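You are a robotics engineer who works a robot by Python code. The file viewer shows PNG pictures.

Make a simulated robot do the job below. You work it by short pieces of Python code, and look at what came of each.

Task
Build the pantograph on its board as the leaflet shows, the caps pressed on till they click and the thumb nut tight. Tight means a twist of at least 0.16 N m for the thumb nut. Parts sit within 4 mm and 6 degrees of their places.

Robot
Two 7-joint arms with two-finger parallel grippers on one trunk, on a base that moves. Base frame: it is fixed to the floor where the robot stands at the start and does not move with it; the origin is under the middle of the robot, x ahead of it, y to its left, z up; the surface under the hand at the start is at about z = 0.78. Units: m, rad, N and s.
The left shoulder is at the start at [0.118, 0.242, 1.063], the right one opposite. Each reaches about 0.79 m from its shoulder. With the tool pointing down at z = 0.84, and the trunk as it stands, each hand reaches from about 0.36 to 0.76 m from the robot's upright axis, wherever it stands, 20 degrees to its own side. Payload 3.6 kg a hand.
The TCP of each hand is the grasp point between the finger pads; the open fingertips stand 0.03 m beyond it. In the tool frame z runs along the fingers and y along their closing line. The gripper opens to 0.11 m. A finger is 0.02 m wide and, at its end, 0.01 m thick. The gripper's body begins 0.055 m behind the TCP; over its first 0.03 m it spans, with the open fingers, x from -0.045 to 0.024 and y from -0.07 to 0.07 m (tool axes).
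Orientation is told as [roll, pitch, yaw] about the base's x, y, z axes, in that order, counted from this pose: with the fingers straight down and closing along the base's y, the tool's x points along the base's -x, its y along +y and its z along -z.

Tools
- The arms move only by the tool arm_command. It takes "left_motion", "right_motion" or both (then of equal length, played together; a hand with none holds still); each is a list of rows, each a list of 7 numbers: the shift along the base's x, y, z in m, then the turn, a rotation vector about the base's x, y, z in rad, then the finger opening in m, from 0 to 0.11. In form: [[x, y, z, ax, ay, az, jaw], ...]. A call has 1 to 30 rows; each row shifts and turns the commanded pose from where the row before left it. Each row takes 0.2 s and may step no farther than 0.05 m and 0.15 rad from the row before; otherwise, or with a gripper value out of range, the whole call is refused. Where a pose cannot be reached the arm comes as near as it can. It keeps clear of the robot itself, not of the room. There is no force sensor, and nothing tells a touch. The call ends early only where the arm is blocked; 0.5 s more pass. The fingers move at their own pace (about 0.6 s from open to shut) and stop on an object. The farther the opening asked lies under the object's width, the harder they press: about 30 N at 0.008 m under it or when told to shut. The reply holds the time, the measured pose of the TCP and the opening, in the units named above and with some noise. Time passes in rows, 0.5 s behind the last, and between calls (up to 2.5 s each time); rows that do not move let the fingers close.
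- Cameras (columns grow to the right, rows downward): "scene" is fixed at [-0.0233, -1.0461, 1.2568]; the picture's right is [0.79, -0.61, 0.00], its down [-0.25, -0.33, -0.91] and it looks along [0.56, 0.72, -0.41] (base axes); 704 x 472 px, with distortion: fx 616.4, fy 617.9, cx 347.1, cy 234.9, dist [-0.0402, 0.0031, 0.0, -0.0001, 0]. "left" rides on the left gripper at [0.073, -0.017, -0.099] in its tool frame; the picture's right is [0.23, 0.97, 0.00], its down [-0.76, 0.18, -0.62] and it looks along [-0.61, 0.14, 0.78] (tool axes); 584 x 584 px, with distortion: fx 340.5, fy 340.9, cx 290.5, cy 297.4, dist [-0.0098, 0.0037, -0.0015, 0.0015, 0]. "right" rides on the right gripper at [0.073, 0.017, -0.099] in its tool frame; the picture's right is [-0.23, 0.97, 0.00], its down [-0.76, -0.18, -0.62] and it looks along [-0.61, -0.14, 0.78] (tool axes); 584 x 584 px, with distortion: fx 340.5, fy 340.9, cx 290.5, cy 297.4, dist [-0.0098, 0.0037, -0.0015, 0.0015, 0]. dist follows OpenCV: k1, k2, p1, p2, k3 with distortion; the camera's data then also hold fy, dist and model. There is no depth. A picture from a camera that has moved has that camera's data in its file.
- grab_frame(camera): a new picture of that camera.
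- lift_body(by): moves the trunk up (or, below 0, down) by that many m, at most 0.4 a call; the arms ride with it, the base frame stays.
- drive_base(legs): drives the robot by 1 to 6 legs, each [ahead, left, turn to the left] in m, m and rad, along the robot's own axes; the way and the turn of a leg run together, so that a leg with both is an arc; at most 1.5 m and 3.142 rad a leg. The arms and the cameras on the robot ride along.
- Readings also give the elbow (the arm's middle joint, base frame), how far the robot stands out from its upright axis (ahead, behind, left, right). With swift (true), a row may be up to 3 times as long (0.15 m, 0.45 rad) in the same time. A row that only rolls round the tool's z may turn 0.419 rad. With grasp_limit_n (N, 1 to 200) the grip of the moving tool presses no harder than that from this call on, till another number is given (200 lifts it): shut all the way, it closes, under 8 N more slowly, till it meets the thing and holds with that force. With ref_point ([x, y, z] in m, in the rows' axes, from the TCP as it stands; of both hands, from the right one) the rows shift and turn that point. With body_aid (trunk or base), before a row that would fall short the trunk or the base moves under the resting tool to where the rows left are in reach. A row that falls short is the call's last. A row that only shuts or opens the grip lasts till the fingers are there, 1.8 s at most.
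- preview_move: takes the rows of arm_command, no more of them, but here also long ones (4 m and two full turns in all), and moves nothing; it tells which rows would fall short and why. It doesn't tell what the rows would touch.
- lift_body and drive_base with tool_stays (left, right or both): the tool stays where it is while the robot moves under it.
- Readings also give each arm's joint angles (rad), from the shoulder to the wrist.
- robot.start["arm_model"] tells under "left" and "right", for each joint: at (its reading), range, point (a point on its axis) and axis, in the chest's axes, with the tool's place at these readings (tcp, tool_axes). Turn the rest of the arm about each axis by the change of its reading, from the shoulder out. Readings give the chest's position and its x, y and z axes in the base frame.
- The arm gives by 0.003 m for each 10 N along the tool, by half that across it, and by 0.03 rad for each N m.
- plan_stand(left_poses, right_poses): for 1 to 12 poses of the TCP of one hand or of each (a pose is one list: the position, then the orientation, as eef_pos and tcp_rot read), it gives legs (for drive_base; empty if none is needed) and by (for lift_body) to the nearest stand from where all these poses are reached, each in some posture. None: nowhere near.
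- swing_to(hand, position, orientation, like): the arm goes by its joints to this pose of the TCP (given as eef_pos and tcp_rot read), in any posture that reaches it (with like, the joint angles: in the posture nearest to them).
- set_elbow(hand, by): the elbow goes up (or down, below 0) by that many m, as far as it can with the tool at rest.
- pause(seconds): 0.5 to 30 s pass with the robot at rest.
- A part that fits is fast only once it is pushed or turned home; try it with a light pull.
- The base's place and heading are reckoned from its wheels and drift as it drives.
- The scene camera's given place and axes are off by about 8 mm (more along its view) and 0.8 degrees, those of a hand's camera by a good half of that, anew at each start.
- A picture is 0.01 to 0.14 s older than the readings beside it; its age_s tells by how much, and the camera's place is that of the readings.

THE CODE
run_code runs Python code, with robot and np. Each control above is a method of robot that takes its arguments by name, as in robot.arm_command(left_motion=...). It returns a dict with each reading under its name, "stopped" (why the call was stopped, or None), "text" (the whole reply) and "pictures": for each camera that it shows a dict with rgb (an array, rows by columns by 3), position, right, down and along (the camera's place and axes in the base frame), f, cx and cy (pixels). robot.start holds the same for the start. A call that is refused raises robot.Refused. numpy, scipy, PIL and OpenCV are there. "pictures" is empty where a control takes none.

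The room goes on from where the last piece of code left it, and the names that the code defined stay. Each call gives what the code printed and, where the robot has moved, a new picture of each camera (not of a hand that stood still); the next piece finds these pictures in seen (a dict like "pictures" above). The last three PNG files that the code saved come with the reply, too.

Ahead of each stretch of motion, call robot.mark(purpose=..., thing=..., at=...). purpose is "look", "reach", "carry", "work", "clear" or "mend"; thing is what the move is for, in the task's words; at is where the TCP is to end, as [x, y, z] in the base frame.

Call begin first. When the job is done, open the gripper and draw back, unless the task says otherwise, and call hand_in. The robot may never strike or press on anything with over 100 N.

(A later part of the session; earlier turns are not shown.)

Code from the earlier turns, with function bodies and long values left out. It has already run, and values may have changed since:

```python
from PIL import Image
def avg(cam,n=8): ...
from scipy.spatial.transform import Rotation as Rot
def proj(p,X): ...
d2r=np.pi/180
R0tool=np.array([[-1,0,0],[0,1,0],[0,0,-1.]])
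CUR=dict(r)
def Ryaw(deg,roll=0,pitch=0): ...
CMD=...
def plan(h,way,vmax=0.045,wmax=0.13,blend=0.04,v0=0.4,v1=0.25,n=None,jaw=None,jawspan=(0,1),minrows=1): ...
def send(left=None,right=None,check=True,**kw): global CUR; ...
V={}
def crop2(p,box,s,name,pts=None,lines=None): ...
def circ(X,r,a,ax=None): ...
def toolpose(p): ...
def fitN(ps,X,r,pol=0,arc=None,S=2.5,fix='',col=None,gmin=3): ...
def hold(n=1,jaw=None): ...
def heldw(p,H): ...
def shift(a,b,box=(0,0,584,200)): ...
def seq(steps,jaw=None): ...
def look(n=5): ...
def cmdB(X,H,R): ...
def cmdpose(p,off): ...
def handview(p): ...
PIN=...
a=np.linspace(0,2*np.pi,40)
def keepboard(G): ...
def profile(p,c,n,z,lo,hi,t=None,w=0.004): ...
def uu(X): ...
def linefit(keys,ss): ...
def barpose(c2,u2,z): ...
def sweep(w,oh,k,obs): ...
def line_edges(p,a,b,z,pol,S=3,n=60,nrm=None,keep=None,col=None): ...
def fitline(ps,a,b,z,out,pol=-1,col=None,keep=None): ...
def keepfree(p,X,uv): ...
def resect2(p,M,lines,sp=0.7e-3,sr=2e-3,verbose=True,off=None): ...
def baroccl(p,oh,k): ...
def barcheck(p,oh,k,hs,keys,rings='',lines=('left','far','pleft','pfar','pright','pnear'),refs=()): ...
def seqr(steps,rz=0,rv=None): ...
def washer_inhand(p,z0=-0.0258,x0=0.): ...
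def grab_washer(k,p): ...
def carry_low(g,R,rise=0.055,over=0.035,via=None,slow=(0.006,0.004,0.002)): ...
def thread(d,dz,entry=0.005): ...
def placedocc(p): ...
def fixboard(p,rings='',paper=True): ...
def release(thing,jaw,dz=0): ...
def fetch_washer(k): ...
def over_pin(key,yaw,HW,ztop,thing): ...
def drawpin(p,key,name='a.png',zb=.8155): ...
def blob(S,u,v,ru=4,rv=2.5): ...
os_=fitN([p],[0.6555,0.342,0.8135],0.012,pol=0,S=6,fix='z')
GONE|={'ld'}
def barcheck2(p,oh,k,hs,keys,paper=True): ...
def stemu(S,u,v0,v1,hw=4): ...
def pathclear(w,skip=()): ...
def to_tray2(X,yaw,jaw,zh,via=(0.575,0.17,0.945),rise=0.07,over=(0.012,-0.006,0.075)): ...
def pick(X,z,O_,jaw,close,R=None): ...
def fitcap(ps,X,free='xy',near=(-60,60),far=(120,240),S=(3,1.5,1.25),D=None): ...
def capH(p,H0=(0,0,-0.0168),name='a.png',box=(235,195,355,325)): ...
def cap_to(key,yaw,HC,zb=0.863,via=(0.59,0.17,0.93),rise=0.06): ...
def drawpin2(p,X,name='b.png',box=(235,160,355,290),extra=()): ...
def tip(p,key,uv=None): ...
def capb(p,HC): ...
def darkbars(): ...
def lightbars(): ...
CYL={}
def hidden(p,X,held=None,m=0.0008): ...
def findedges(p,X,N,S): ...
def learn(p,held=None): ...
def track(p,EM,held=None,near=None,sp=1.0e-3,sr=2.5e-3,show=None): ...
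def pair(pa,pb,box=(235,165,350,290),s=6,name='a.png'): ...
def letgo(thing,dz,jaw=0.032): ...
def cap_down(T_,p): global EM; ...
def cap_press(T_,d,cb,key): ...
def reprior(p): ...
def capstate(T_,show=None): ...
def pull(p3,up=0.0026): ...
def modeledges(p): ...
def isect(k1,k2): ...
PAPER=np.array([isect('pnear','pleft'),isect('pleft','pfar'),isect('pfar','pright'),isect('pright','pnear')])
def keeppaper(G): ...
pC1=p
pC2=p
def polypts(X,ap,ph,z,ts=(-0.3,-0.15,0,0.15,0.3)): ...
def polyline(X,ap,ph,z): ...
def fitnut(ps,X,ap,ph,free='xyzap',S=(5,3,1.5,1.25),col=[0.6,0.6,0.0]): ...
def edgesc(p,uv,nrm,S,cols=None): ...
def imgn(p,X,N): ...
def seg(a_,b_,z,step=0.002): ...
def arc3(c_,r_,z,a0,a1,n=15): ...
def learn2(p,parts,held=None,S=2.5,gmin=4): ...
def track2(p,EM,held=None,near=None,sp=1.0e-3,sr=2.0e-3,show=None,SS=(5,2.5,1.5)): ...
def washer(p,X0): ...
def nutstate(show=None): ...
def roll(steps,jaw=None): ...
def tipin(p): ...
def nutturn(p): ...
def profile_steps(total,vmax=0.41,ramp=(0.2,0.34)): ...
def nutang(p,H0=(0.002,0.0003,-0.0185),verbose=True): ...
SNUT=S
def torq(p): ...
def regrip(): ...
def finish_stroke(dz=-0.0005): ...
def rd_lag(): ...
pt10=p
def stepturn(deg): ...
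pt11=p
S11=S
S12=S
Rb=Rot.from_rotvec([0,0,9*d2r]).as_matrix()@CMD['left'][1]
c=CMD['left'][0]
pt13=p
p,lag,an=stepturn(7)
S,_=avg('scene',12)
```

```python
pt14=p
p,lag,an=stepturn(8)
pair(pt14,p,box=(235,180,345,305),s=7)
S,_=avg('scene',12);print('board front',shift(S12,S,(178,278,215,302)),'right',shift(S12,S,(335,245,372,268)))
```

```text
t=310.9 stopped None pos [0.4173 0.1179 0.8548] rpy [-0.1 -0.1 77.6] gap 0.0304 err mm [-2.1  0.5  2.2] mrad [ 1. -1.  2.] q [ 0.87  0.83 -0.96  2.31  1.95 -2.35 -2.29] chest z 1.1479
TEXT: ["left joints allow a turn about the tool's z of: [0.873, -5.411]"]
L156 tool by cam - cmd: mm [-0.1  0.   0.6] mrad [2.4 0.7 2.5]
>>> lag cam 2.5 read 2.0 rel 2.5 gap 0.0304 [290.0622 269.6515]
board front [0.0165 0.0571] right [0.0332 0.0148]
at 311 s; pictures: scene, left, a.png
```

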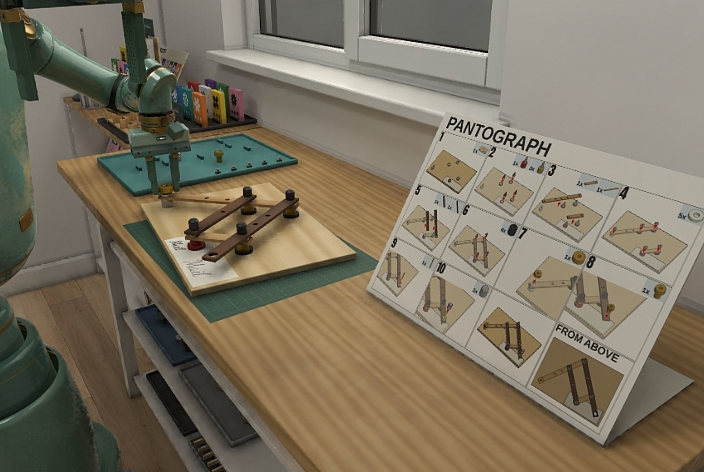

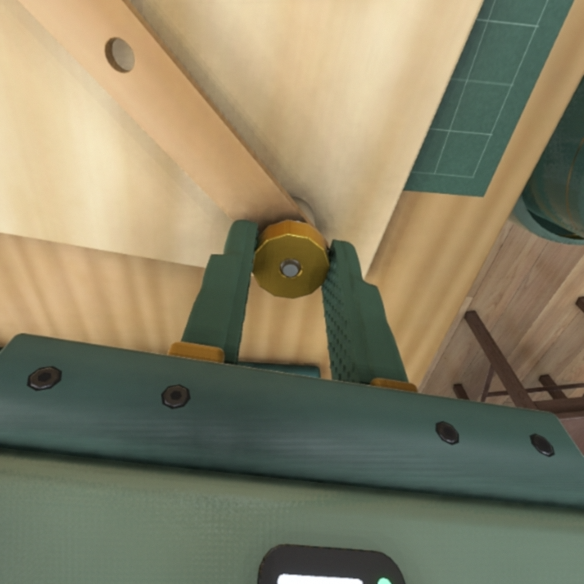

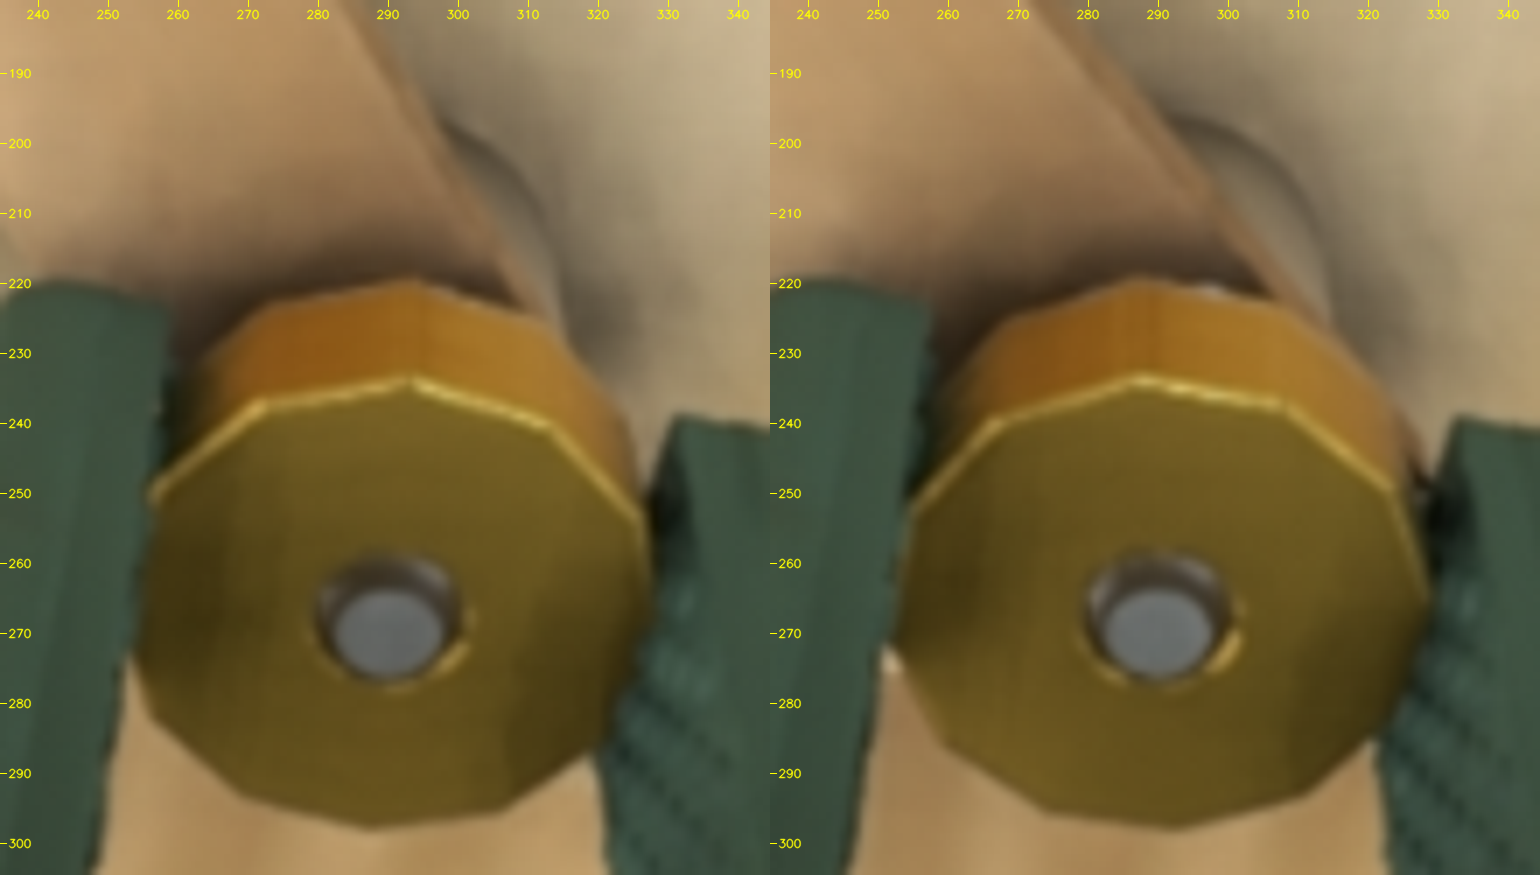

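```python
pr=release('thumb nut',0.042)
CYL['P']=(*PIN['P'],0.0166,0.8195,0.838)
XS=np.array([0.6565,0.3422,0.8135]);O_=np.array([-0.0008,0.0014,0.0010])
c,R,j=CMD['left'];Rg=Ryaw(-160);g=np.r_[XS[:2],0.852]-O_
w=plan('left',[(c+[0,0,0.07],Ryaw(90)),(np.array([0.56,0.21,0.945]),Ryaw(145)),(g+[-0.008,-0.008,0.05],Ryaw(195)),(g,Rg)],blend=0.04,wmax=0.14,jaw=0.038,jawspan=(0.3,0.7));w+=[w[-1]]*2
cl=pathclear(w,skip=('capB',));print(len(w),cl);assert cl[0]>8
robot.mark(purpose='reach',thing='brass sleeve',at=[*XS[:2],0.835])
send(w);p=look();cmdpose(p,O_);ps1=p
q=fitN([p],XS,0.0118,pol=-1,S=5,fix='z',col=[0.6,0.6,0]);print(q['X'],q['r'],q['rms'])
crop2(p,(230,170,350,290),8,'a.png',lines=[proj(p,circ(q['X'],q['r'],a))])
S,_=avg('scene',12);crop2(S,(145,160,325,275),6,'s1.png')
```

```text
t=311.5 stopped None pos [0.4172 0.117  0.8533] rpy [ 0.2 -0.1 77.1] gap 0.0414 err mm [-2.2 -0.4  0.7] mrad [ 3.  2. -7.] q [ 0.87  0.83 -0.96  2.31  1.95 -2.35 -2.3 ] chest z 1.1479
TEXT: ["left joints allow a turn about the tool's z of: [0.873, -5.411]"]
L157 tool by cam - cmd: mm [0.3 0.7 0.4] mrad [ 0.6 -1.5 -7.6]
20 (np.float64(10.2), 'sleeve', 17)
t=315.7 stopped None pos [0.657  0.3421 0.8531] rpy [  -0.1    0.  -160.3] gap 0.0379 err mm [-0.3  1.3  2.1] mrad [ 1.  0. -5.] q [ 0.93  1.32 -0.89  1.56  1.92 -1.74 -1.55] chest z 1.148
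TEXT: ["left joints allow a turn about the tool's z of: [1.396, -4.538]"]
L158 tool by cam - cmd: mm [0.3 1.5 1.3] mrad [ 2.5  0.2 -4.3]
[0.6556 0.3415 0.8135] 0.011485437024309372 0.15894706252146268
at 316 s; pictures: scene, left, a.png, s1.png
```

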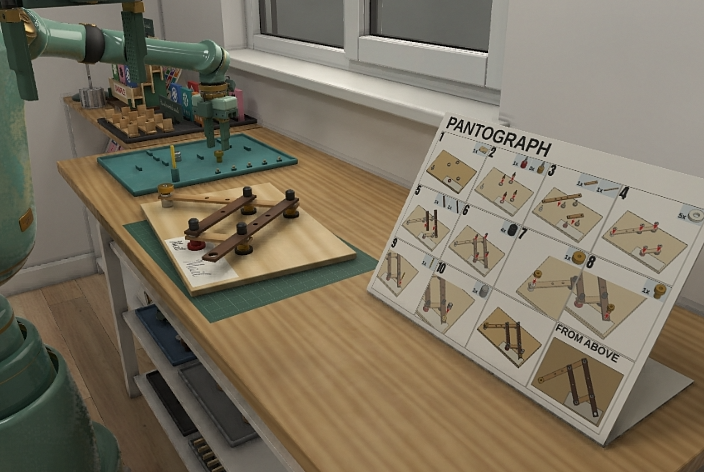

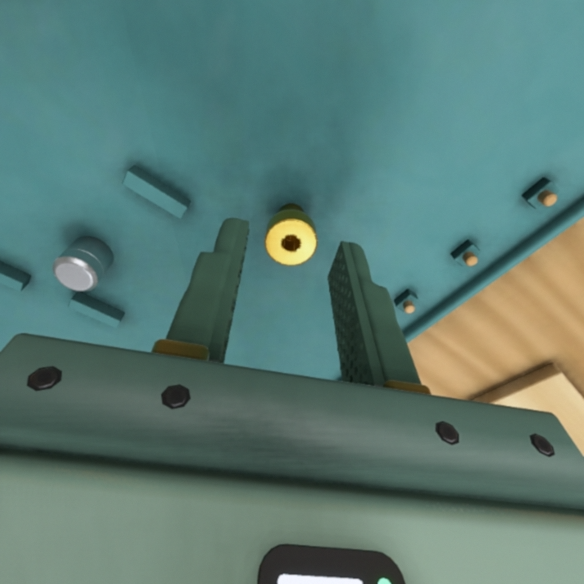

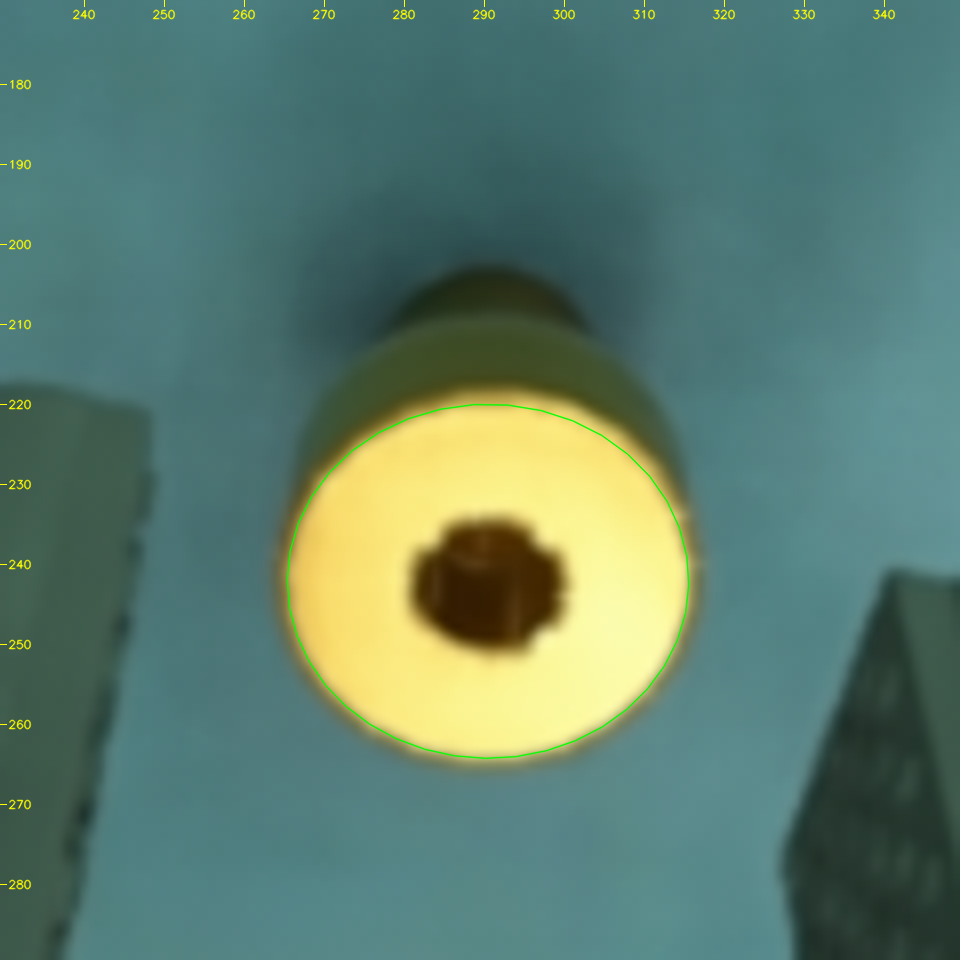

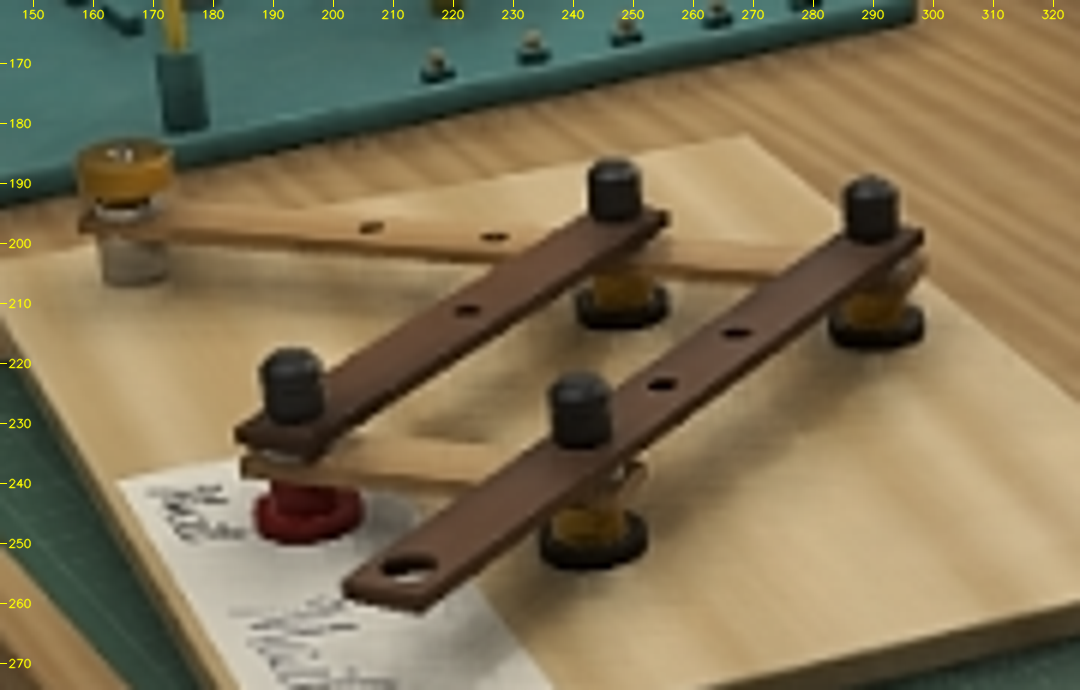

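```python
S,_=avg('scene',24)
crop2(S,(365,240,660,440),5,'s1.png')
ims=[]
for v,bx,X0 in(('L80',(505,320,584,400),os_['X']),('L158',(250,190,330,270),q['X'])):
    pp=V[v];X=fitN([pp],X0,0.012,pol=-1,S=2,fix='z',col=[0.6,0.6,0]);Xc=X['X'];print(v,Xc,X['r'])
    ims.append(crop2(pp,bx,10,None,lines=[proj(pp,circ([*Xc[:2],z],r_,a)) for z,r_ in((0.8135,0.012),(0.8035,0.012),(0.7856,0.0075))])[:800,:790])
Image.fromarray(np.hstack(ims)).save('a.png')
```

```text
L80 [0.6582 0.3425 0.8135] 0.011646924117626058
L158 [0.6556 0.3415 0.8135] 0.011485437985700184
at 316 s; pictures: s1.png, a.png
```

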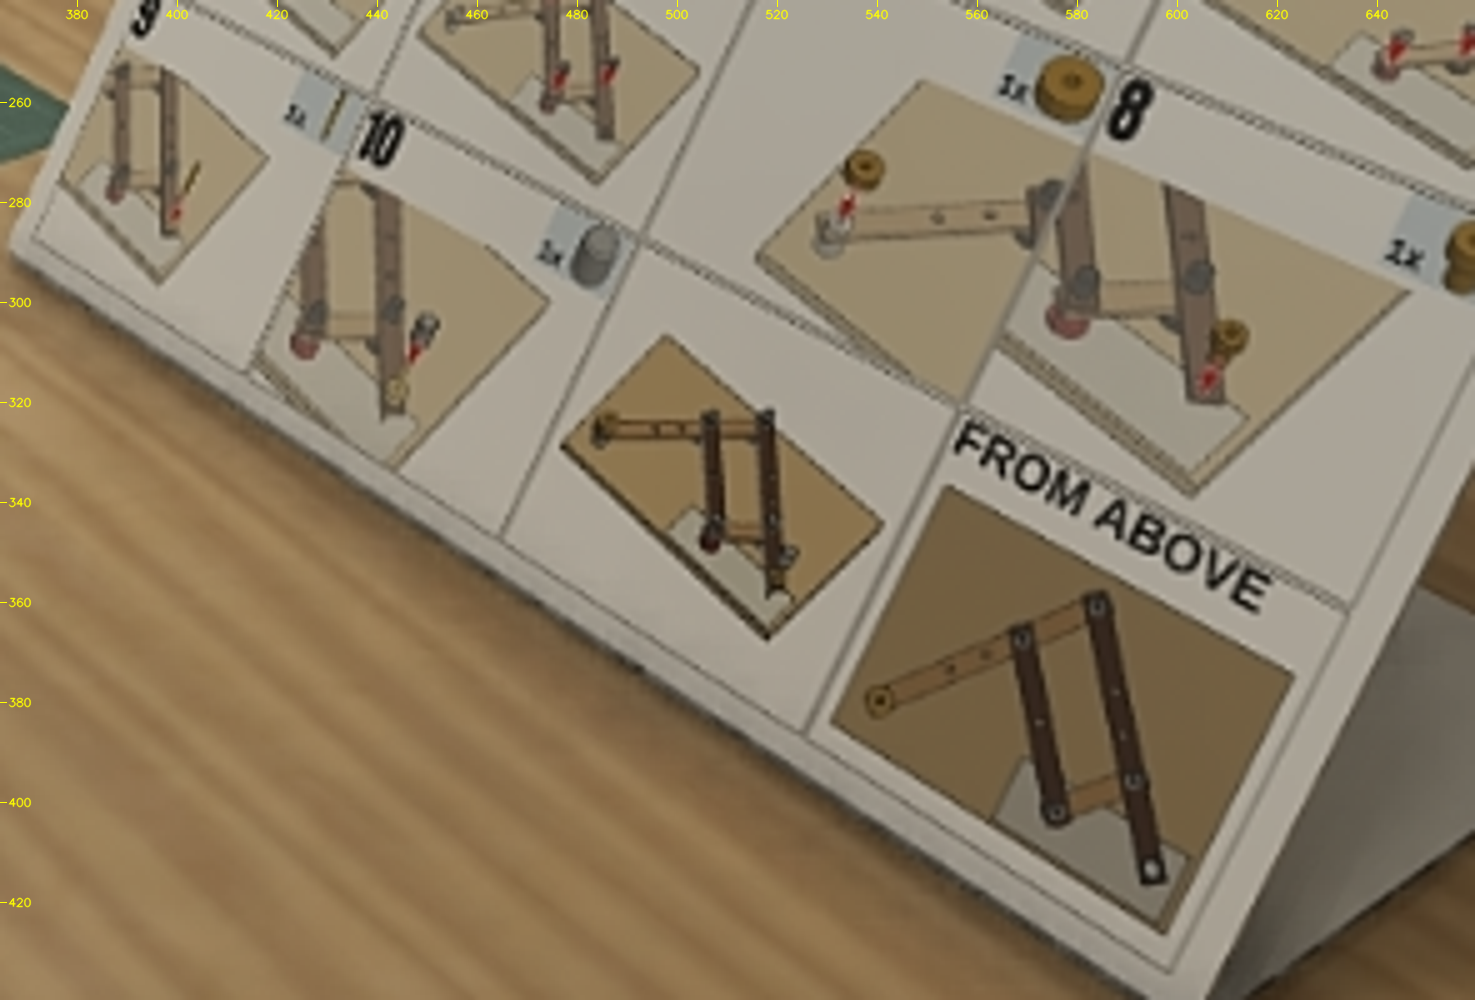

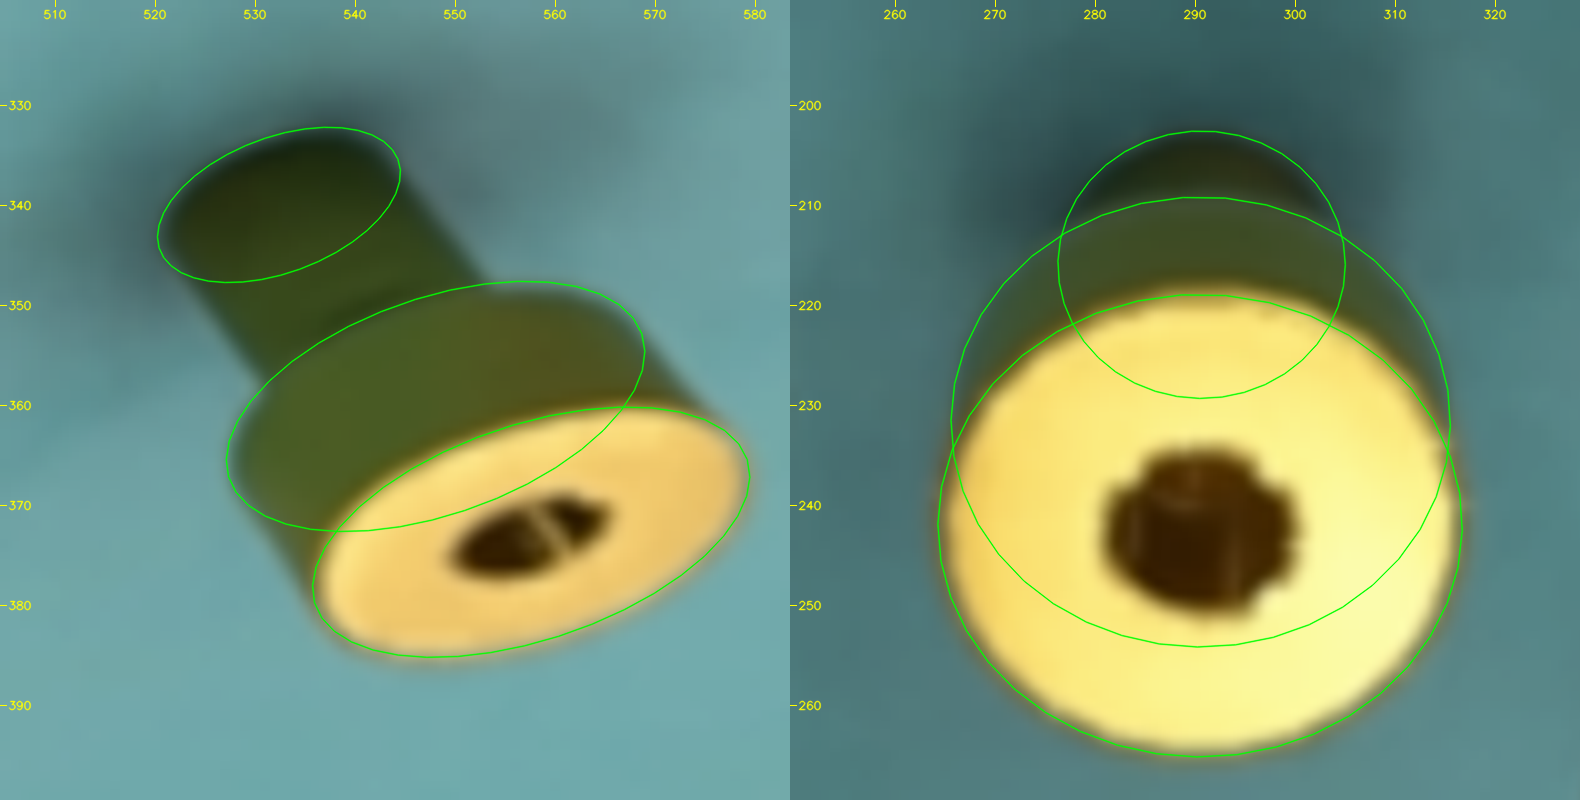

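```python
XS=q['X']
p=pick(XS,0.8352,O_,0.034,0.012);pgrip=p
if CUR['left_finger_gap']>0.025: send(hold(1));p=look();pgrip=p
def sleeveH(p,H0=(0,0,-0.0217),name='a.png'):
    h=handview(p);q=fitN([h],np.array(H0),0.0115,pol=-1,S=4,fix='z',col=[0.6,0.6,0],arc=[(-50,50),(135,225)]);X=q['X'];print('sleeve top in hand',np.round(X*1e3,2),'r %.2f rms %.2f'%(q['r']*1e3,q['rms']))
    crop2(h,(230,190,350,310),8,name,lines=[proj(h,circ(X-[0,0,dz],r_,a)) for dz,r_ in((0,q['r']),(0.010,0.012),(0.028,0.0074))]);return X
HS=sleeveH(p)
```

```text
t=317.5 stopped None pos [0.6552 0.3411 0.8351] rpy [  -0.1    0.  -160.3] gap 0.0217 err mm [-1.2  1.   0.9] mrad [ 2.  1. -5.] q [ 0.9   1.3  -0.89  1.54  1.89 -1.7  -1.57] chest z 1.148
TEXT: ["left joints allow a turn about the tool's z of: [1.396, -4.538]"]
L159 tool by cam - cmd: mm [-0.9  2.1  1.1] mrad [ 4.   1.4 -5.7]
sleeve top in hand [ -0.81   0.22 -21.7 ] r 11.88 rms 0.24
at 318 s; pictures: scene, left, a.png
```

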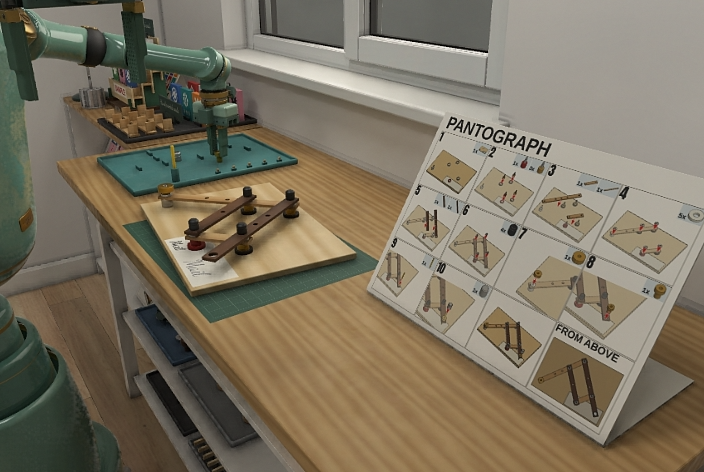

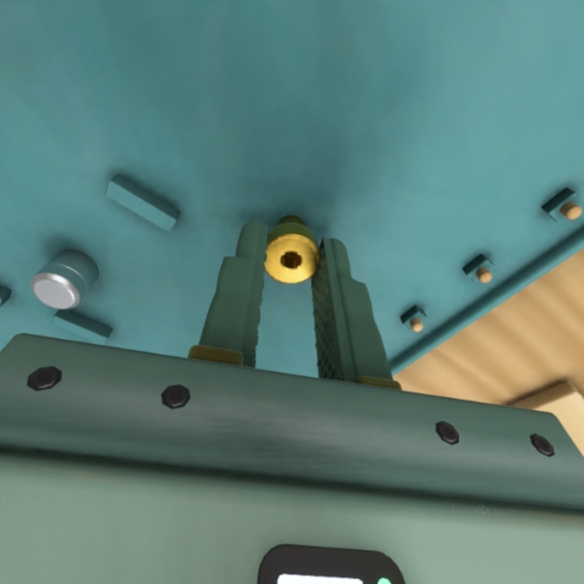

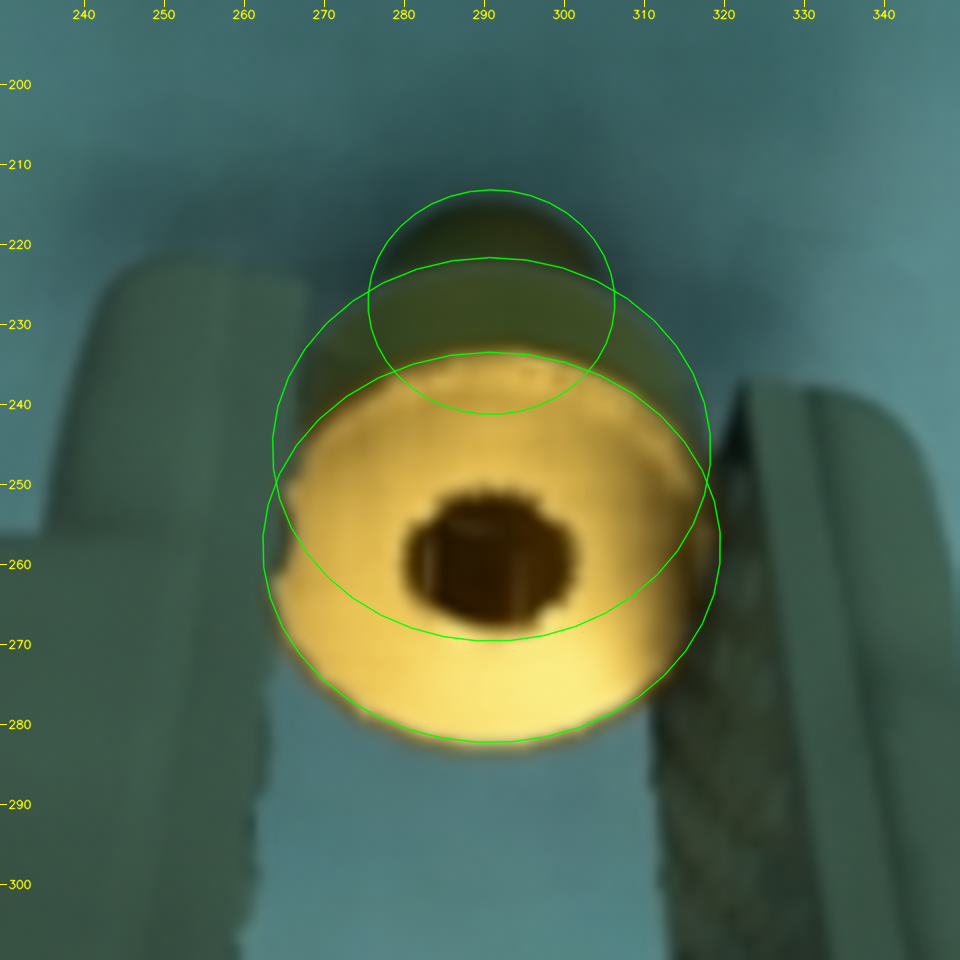

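```python
def sleevefit(v,X):
    top=fitN([v],X,0.012,pol=-1,S=2.5,fix='z',col=[0.5,0.3,-0.8],arc=[(-45,45),(140,220)])
    far=fitN([v],X,0.012,pol=-1,S=2.5,fix='zr',col=[0.5,0.3,-0.8],arc=[(130,230)])
    fl=fitN([v],X-[0,0,0.010],0.012,pol=1,S=2.5,fix='zr',col=[-0.2,0,1],arc=[(-55,55)],gmin=1.5)
    bt=fitN([v],X-[0,0,0.028],0.0074,pol=1,S=3,fix='zr',col=[0,0.6,0.8],arc=[(-50,50)],gmin=1.5)
    for n_,q in(('top',top),('far',far),('flange',fl),('bottom',bt)):print(n_,np.round((q['X']-X)*1e3,2),'%.2f %.2f'%(q['r']*1e3,q['rms']))
    return top['X'],bt['X']
sleevefit(ps1,XS);print('hand')
t_,b_=sleevefit(handview(p),np.array([-0.0003,0.0002,-0.0217]))
t,Rt=toolpose(ps1);print(np.round(Rt@R0tool.T,3))
# big hole from the views at cap C
qh=[fitN([v],np.array([0.3527,-0.2153,0.8255]),0.008,pol=-1,S=4,fix='zr',arc=[(-70,70)]) for v in(pC1,pC2)];print([q['X'] for q in qh])
```

```text
top [ 0.24 -0.11  0.  ] 12.06 0.17
far [ 0.13 -0.03  0.  ] 12.00 0.08
flange [ -0.38  -0.5  -10.  ] 12.00 0.44
bottom [ -0.11  -0.08 -28.  ] 7.40 0.09
hand
top [-0.31  0.17  0.  ] 12.04 0.22
far [-0.26 -0.02  0.  ] 12.00 0.19
flange [  0.49   0.09 -10.  ] 12.00 0.18
bottom [  0.18   0.09 -28.  ] 7.40 0.11
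[[-0.941  0.338  0.   ]
 [-0.338 -0.941 -0.002]
 [-0.001 -0.002  1.   ]]
[array([ 0.3531, -0.2159,  0.8255]), array([ 0.3531, -0.2159,  0.8255])]
at 318 s; pictures: none, as the robot has not moved
```

```python
GONE.add('sleeve');HS=np.array([-0.00035,0.0003,-0.0217]);HELD=(HS,0.012,0.028)
XH=np.array([0.3527,-0.2159,0.8255]);Rg=Ryaw(-125)
g=cmdB(XH+[0,0,0.032+0.028],HS,Rg)+[0.0006,0,0];c,R,j=CMD['left']
w=plan('left',[(c+[0,0,0.085],R),(np.array([0.54,0.10,0.945]),Ryaw(-143)),(g+[0,0,0.035],Rg),(g,Rg)],blend=0.045,v0=0.3,v1=0.15);w+=[w[-1]]*2
print(len(w),[np.round(x_[0],3).tolist() for x_ in w])
robot.mark(purpose='carry',thing='brass sleeve',at=[*XH[:2],0.857])
send(w);p=look();p1=p
print('shift',shift(pgrip,p,(272,240,310,280)))
reprior(p);fixboard(p)
q=fitN([p],XH,0.008,pol=-1,S=5,fix='z',arc=[(-105,105)]);print('hole',q['X'],q['r'],q['rms'])
q2=fitN([p],q['X'],0.008,pol=-1,S=2,fix='zr',arc=[(-85,85)]);print('hole',q2['X'],q2['rms'])
sb=heldw(p,HS-[0,0,0.028]);print('sleeve bottom',sb,(q2['X']-sb)*1e3)
crop2(p,(230,160,350,300),7,'a.png',lines=[proj(p,circ(q2['X'],0.008,a)),proj(p,circ(sb,0.0074,a)),proj(p,circ(heldw(p,HS),0.012,a))]);
```

```text
21 [[0.656, 0.34, 0.856], [0.655, 0.338, 0.895], [0.642, 0.31, 0.922], [0.623, 0.272, 0.926], [0.605, 0.234, 0.931], [0.586, 0.196, 0.935], [0.568, 0.158, 0.939], [0.549, 0.12, 0.943], [0.529, 0.082, 0.945], [0.508, 0.045, 0.945], [0.486, 0.008, 0.944], [0.464, -0.028, 0.944], [0.443, -0.065, 0.944], [0.421, -0.102, 0.943], [0.4, -0.139, 0.943], [0.378, -0.175, 0.943], [0.359, -0.207, 0.939], [0.353, -0.217, 0.92], [0.353, -0.217, 0.908], [0.353, -0.217, 0.908], [0.353, -0.217, 0.908]]
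t=321.8 stopped None pos [ 0.3515 -0.2161  0.9086] rpy [   0.1   -0.1 -125.1] gap 0.0217 err mm [-1.8  1.1  1.1] mrad [-3. -0. -1.] q [ 1.53 -0.19 -1.42  1.17  1.97 -2.03  0.36] chest z 1.1502
TEXT: ["left joints allow a turn about the tool's z of: [3.491, -3.142]"]
L160 tool by cam - cmd: mm [-3.   2.2  0.8] mrad [-0.9  0.3 -3.4]
shift [-0.0982 -0.0318]
pts 24 med 0.06 [('near', 35, 0.57, 0.11), ('pfar', 17, -0.1, 0.11), ('pnear', 74, -0.3, 0.1)] | tool-cmd [-0.68  0.87  0.05] [-2.2  1.3 -2.8] sd [0.43 0.4  0.17 1.82 1.97 0.74]
hole [ 0.3532 -0.2156  0.8255] 0.007753883860647007 0.2022987297589044
hole [ 0.3531 -0.2159  0.8255] 0.12665243189351433
sleeve bottom [ 0.353  -0.2163  0.8579] [  0.1239   0.4863 -32.3532]
at 322 s; pictures: scene, left, a.png
```

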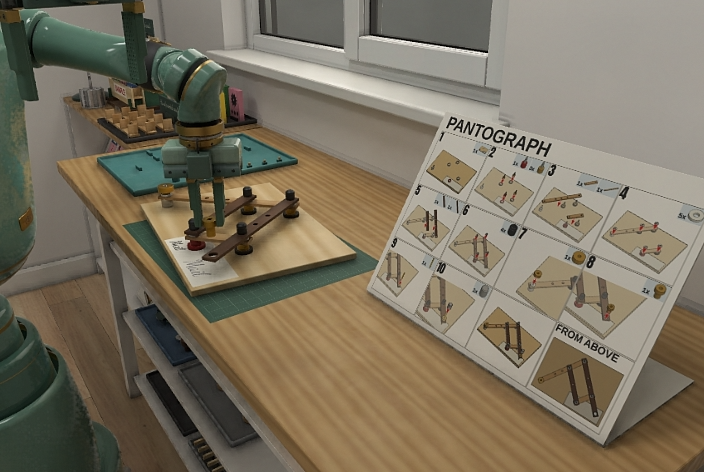

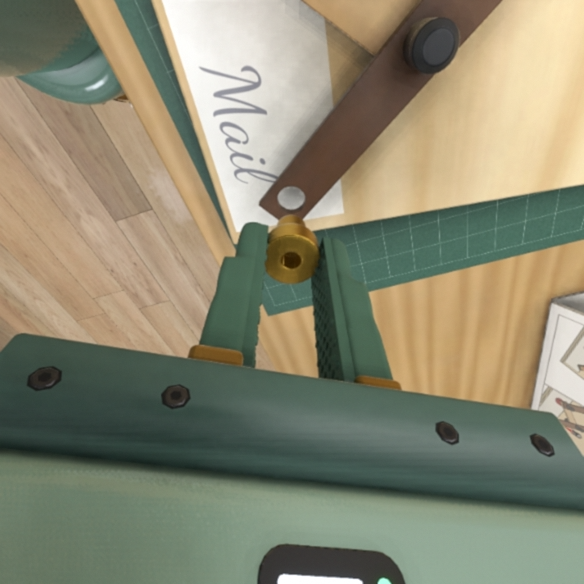

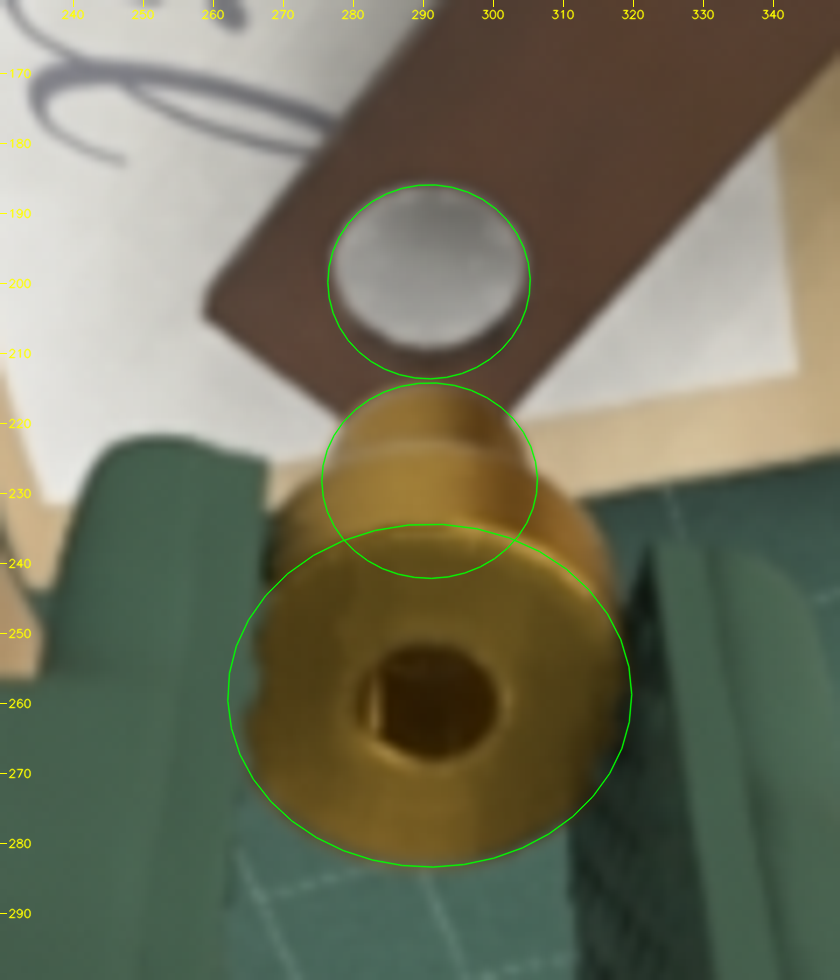

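```python
XH=0.5*(q['X']+q2['X'])
def parts_end(p):
    X,N=modeledges(p);m=np.linalg.norm(X[:,:2]-XH[:2],axis=1)<0.13
    out=[(X[m],N[m])]
    for i in range(4): out.append(seg(PAPER[i],PAPER[(i+1)%4],0.792,0.002))
    return out
EMS=learn2(p,parts_end(p),HELD,S=3,gmin=6);print(len(EMS[0]))
d=XH-sb;dz=sb[2]-0.827
send(seq([[d[0],d[1],-dz*0.33],[0,0,-dz*0.33],[0,0,-dz*0.22],[0,0,-dz*0.12],[0,0,0],[0,0,0]]));p=look();p2=p
track2(p,EMS,HELD,XH,show='a.png');sb=heldw(p,HS-[0,0,0.028]);print('sleeve bottom',sb,(XH-sb)*1e3)
crop2(p,(240,185,340,290),9,'b.png',lines=[proj(p,circ(XH,0.0079,a)),proj(p,circ(sb,0.0074,a))]);
```

```text
249
t=323.1 stopped None pos [ 0.3516 -0.2163  0.8768] rpy [  -0.1   -0.2 -125.2] gap 0.0217 err mm [-1.8  0.3  0.2] mrad [-2.  3. -3.] q [ 1.46 -0.2  -1.44  1.15  1.88 -1.98  0.31] chest z 1.1501
TEXT: ["left joints allow a turn about the tool's z of: [3.316, -3.142]"]
L161 tool by cam - cmd: mm [-0.3  1.3 -0.3] mrad [-1.6  0.3 -1.7]
track n 202 rms 0.13 tool-cmd [-0.54  0.75 -0.52] [-2.7  0.3 -2.7]
sleeve bottom [ 0.3533 -0.2159  0.8264] [-0.198   0.1506 -0.9231]
at 323 s; pictures: scene, left, a.png, b.png
```

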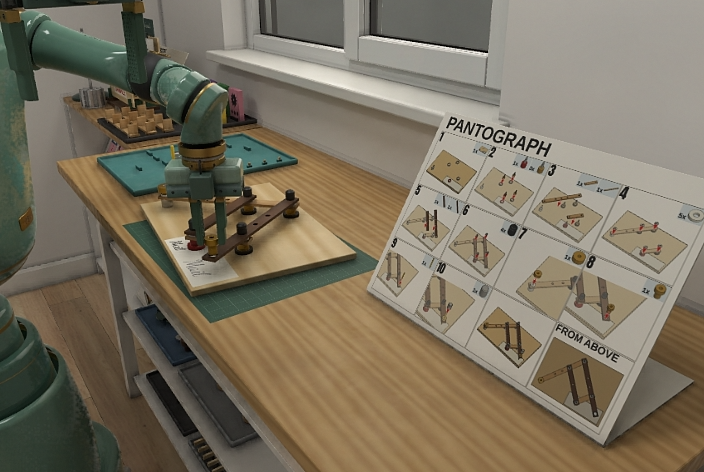

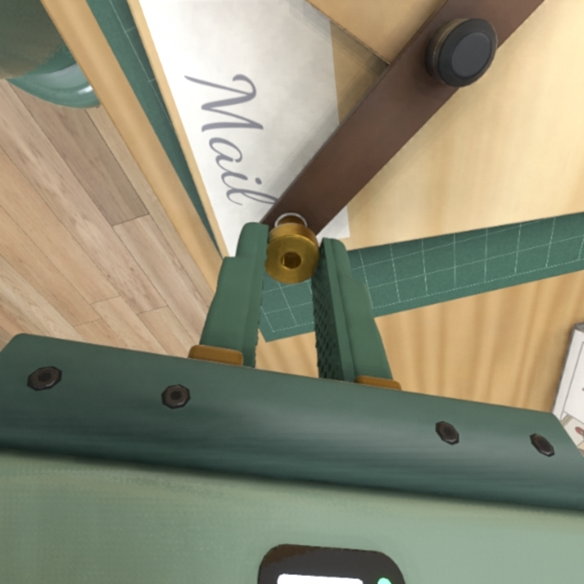

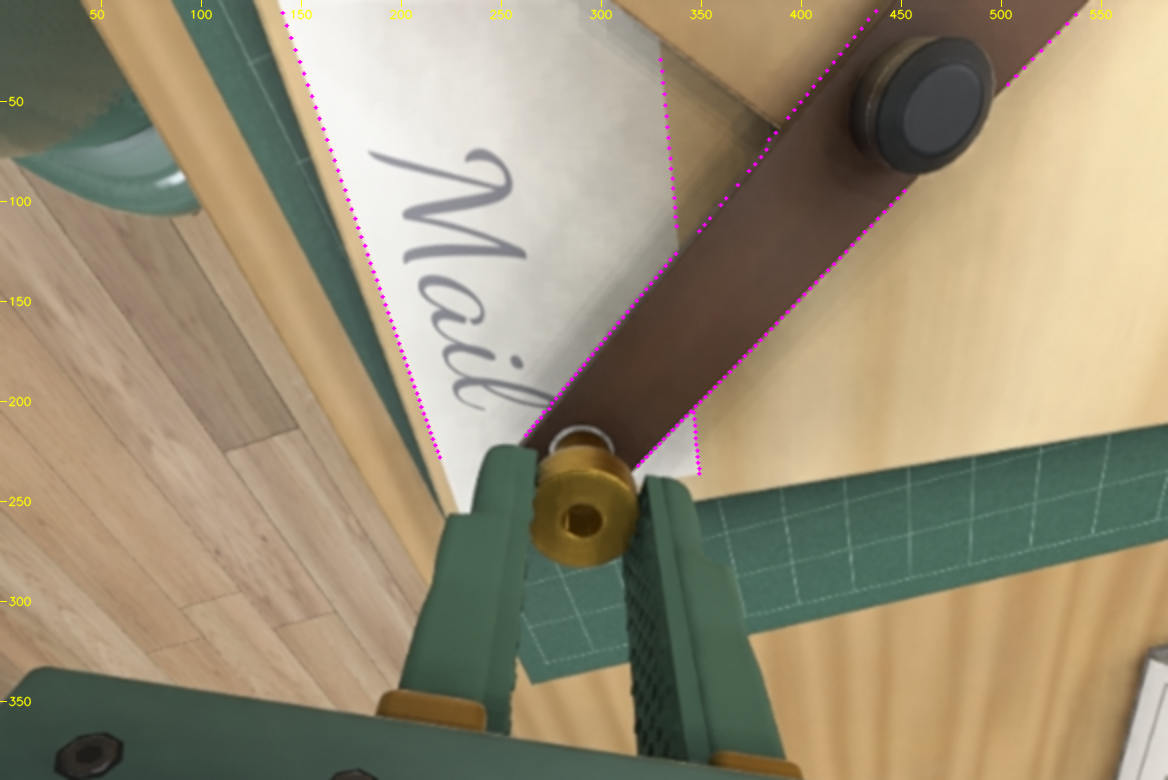

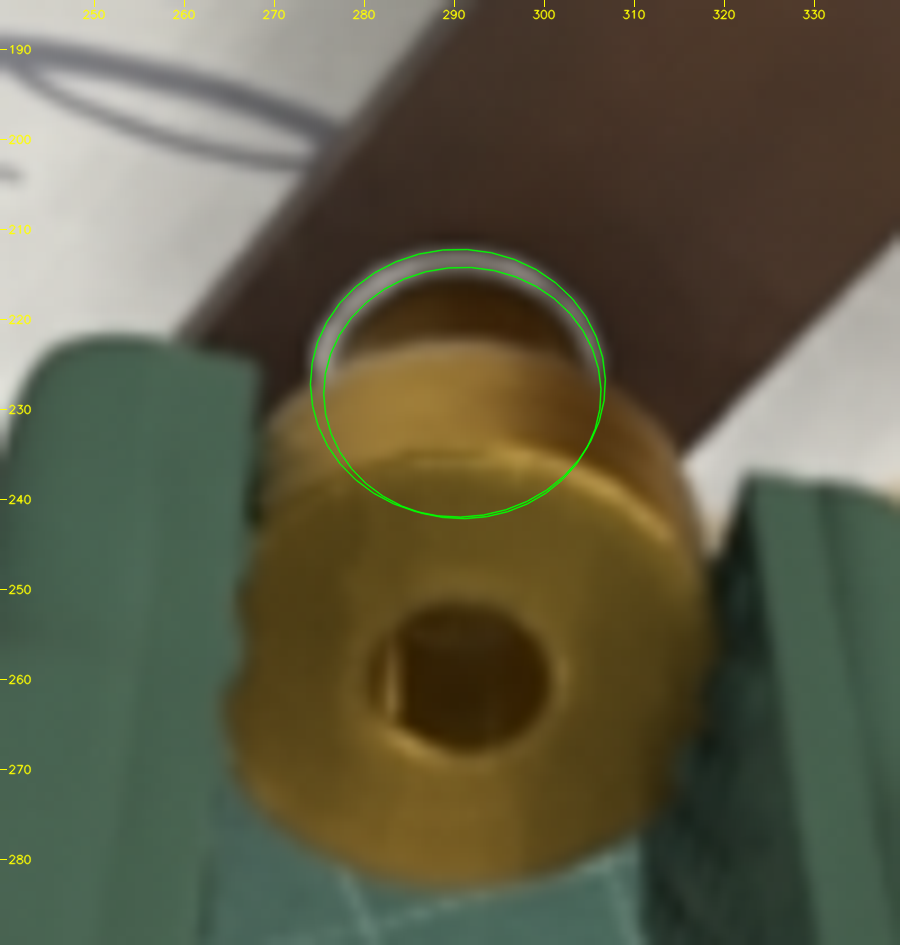

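```python
def slstate():
    p=look();track2(p,EMS,HELD,XH);sb=heldw(p,HS-[0,0,0.028]);print('sleeve bottom',sb,(XH-sb)*1e3,'in hand',shift(p1,p,(272,240,310,280)));return p,sb
send(seq([[-0.0002,0.00015,-0.0012],[0,0,-0.0018],[0,0,-0.002],[0,0,0]]));p,sb=slstate();p3=p
if abs(sb[2]-0.8214)<0.0007 and np.linalg.norm((XH-sb)[:2])<0.0008:
    dz=sb[2]-0.8078;d=(XH-sb)[:2]*0.7
    send(seq([[d[0],d[1],-dz*0.3],[0,0,-dz*0.33],[0,0,-dz*0.24],[0,0,-dz*0.13],[0,0,0]]));p,sb=slstate()
pair(p3,p,box=(235,180,345,305),s=7)
S,_=avg('scene',12);crop2(S,(180,215,270,280),12,'s1.png')
```

```text
t=324.1 stopped None pos [ 0.3529 -0.2163  0.8729] rpy [   0.1   -0.2 -125.2] gap 0.0217 err mm [-0.3  0.1  1.3] mrad [-3.  1. -3.] q [ 1.46 -0.2  -1.44  1.14  1.87 -1.97  0.31] chest z 1.1501
TEXT: ["left joints allow a turn about the tool's z of: [3.316, -3.142]"]
L162 tool by cam - cmd: mm [-1.2  1.6  0.1] mrad [-2.6 -0.3 -1.2]
track n 193 rms 0.12 tool-cmd [-1.08  0.43 -0.31] [-3.6 -0.1 -2.2]
sleeve bottom [ 0.3526 -0.2161  0.8216] [0.5242 0.358  3.8641] in hand [0.0115 0.075 ]
t=325.2 stopped None pos [ 0.352  -0.2152  0.8586] rpy [   0.1   -0.2 -125.2] gap 0.0217 err mm [-1.6  1.   0.8] mrad [-3.  1. -3.] q [ 1.43 -0.2  -1.45  1.12  1.83 -1.94  0.28] chest z 1.1501
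TEXT: ["left joints allow a turn about the tool's z of: [3.316, -3.142]"]
L163 tool by cam - cmd: mm [0.  1.5 0.5] mrad [-2.  -0.8 -2.7]
track n 171 rms 0.12 tool-cmd [-0.23  0.37 -0.1 ] [-3.6  0.3 -2.6]
sleeve bottom [ 0.3538 -0.2159  0.808 ] [-0.6776  0.1678 17.4894] in hand [ 0.2    -0.0075]
at 325 s; pictures: scene, left, a.png, s1.png
```

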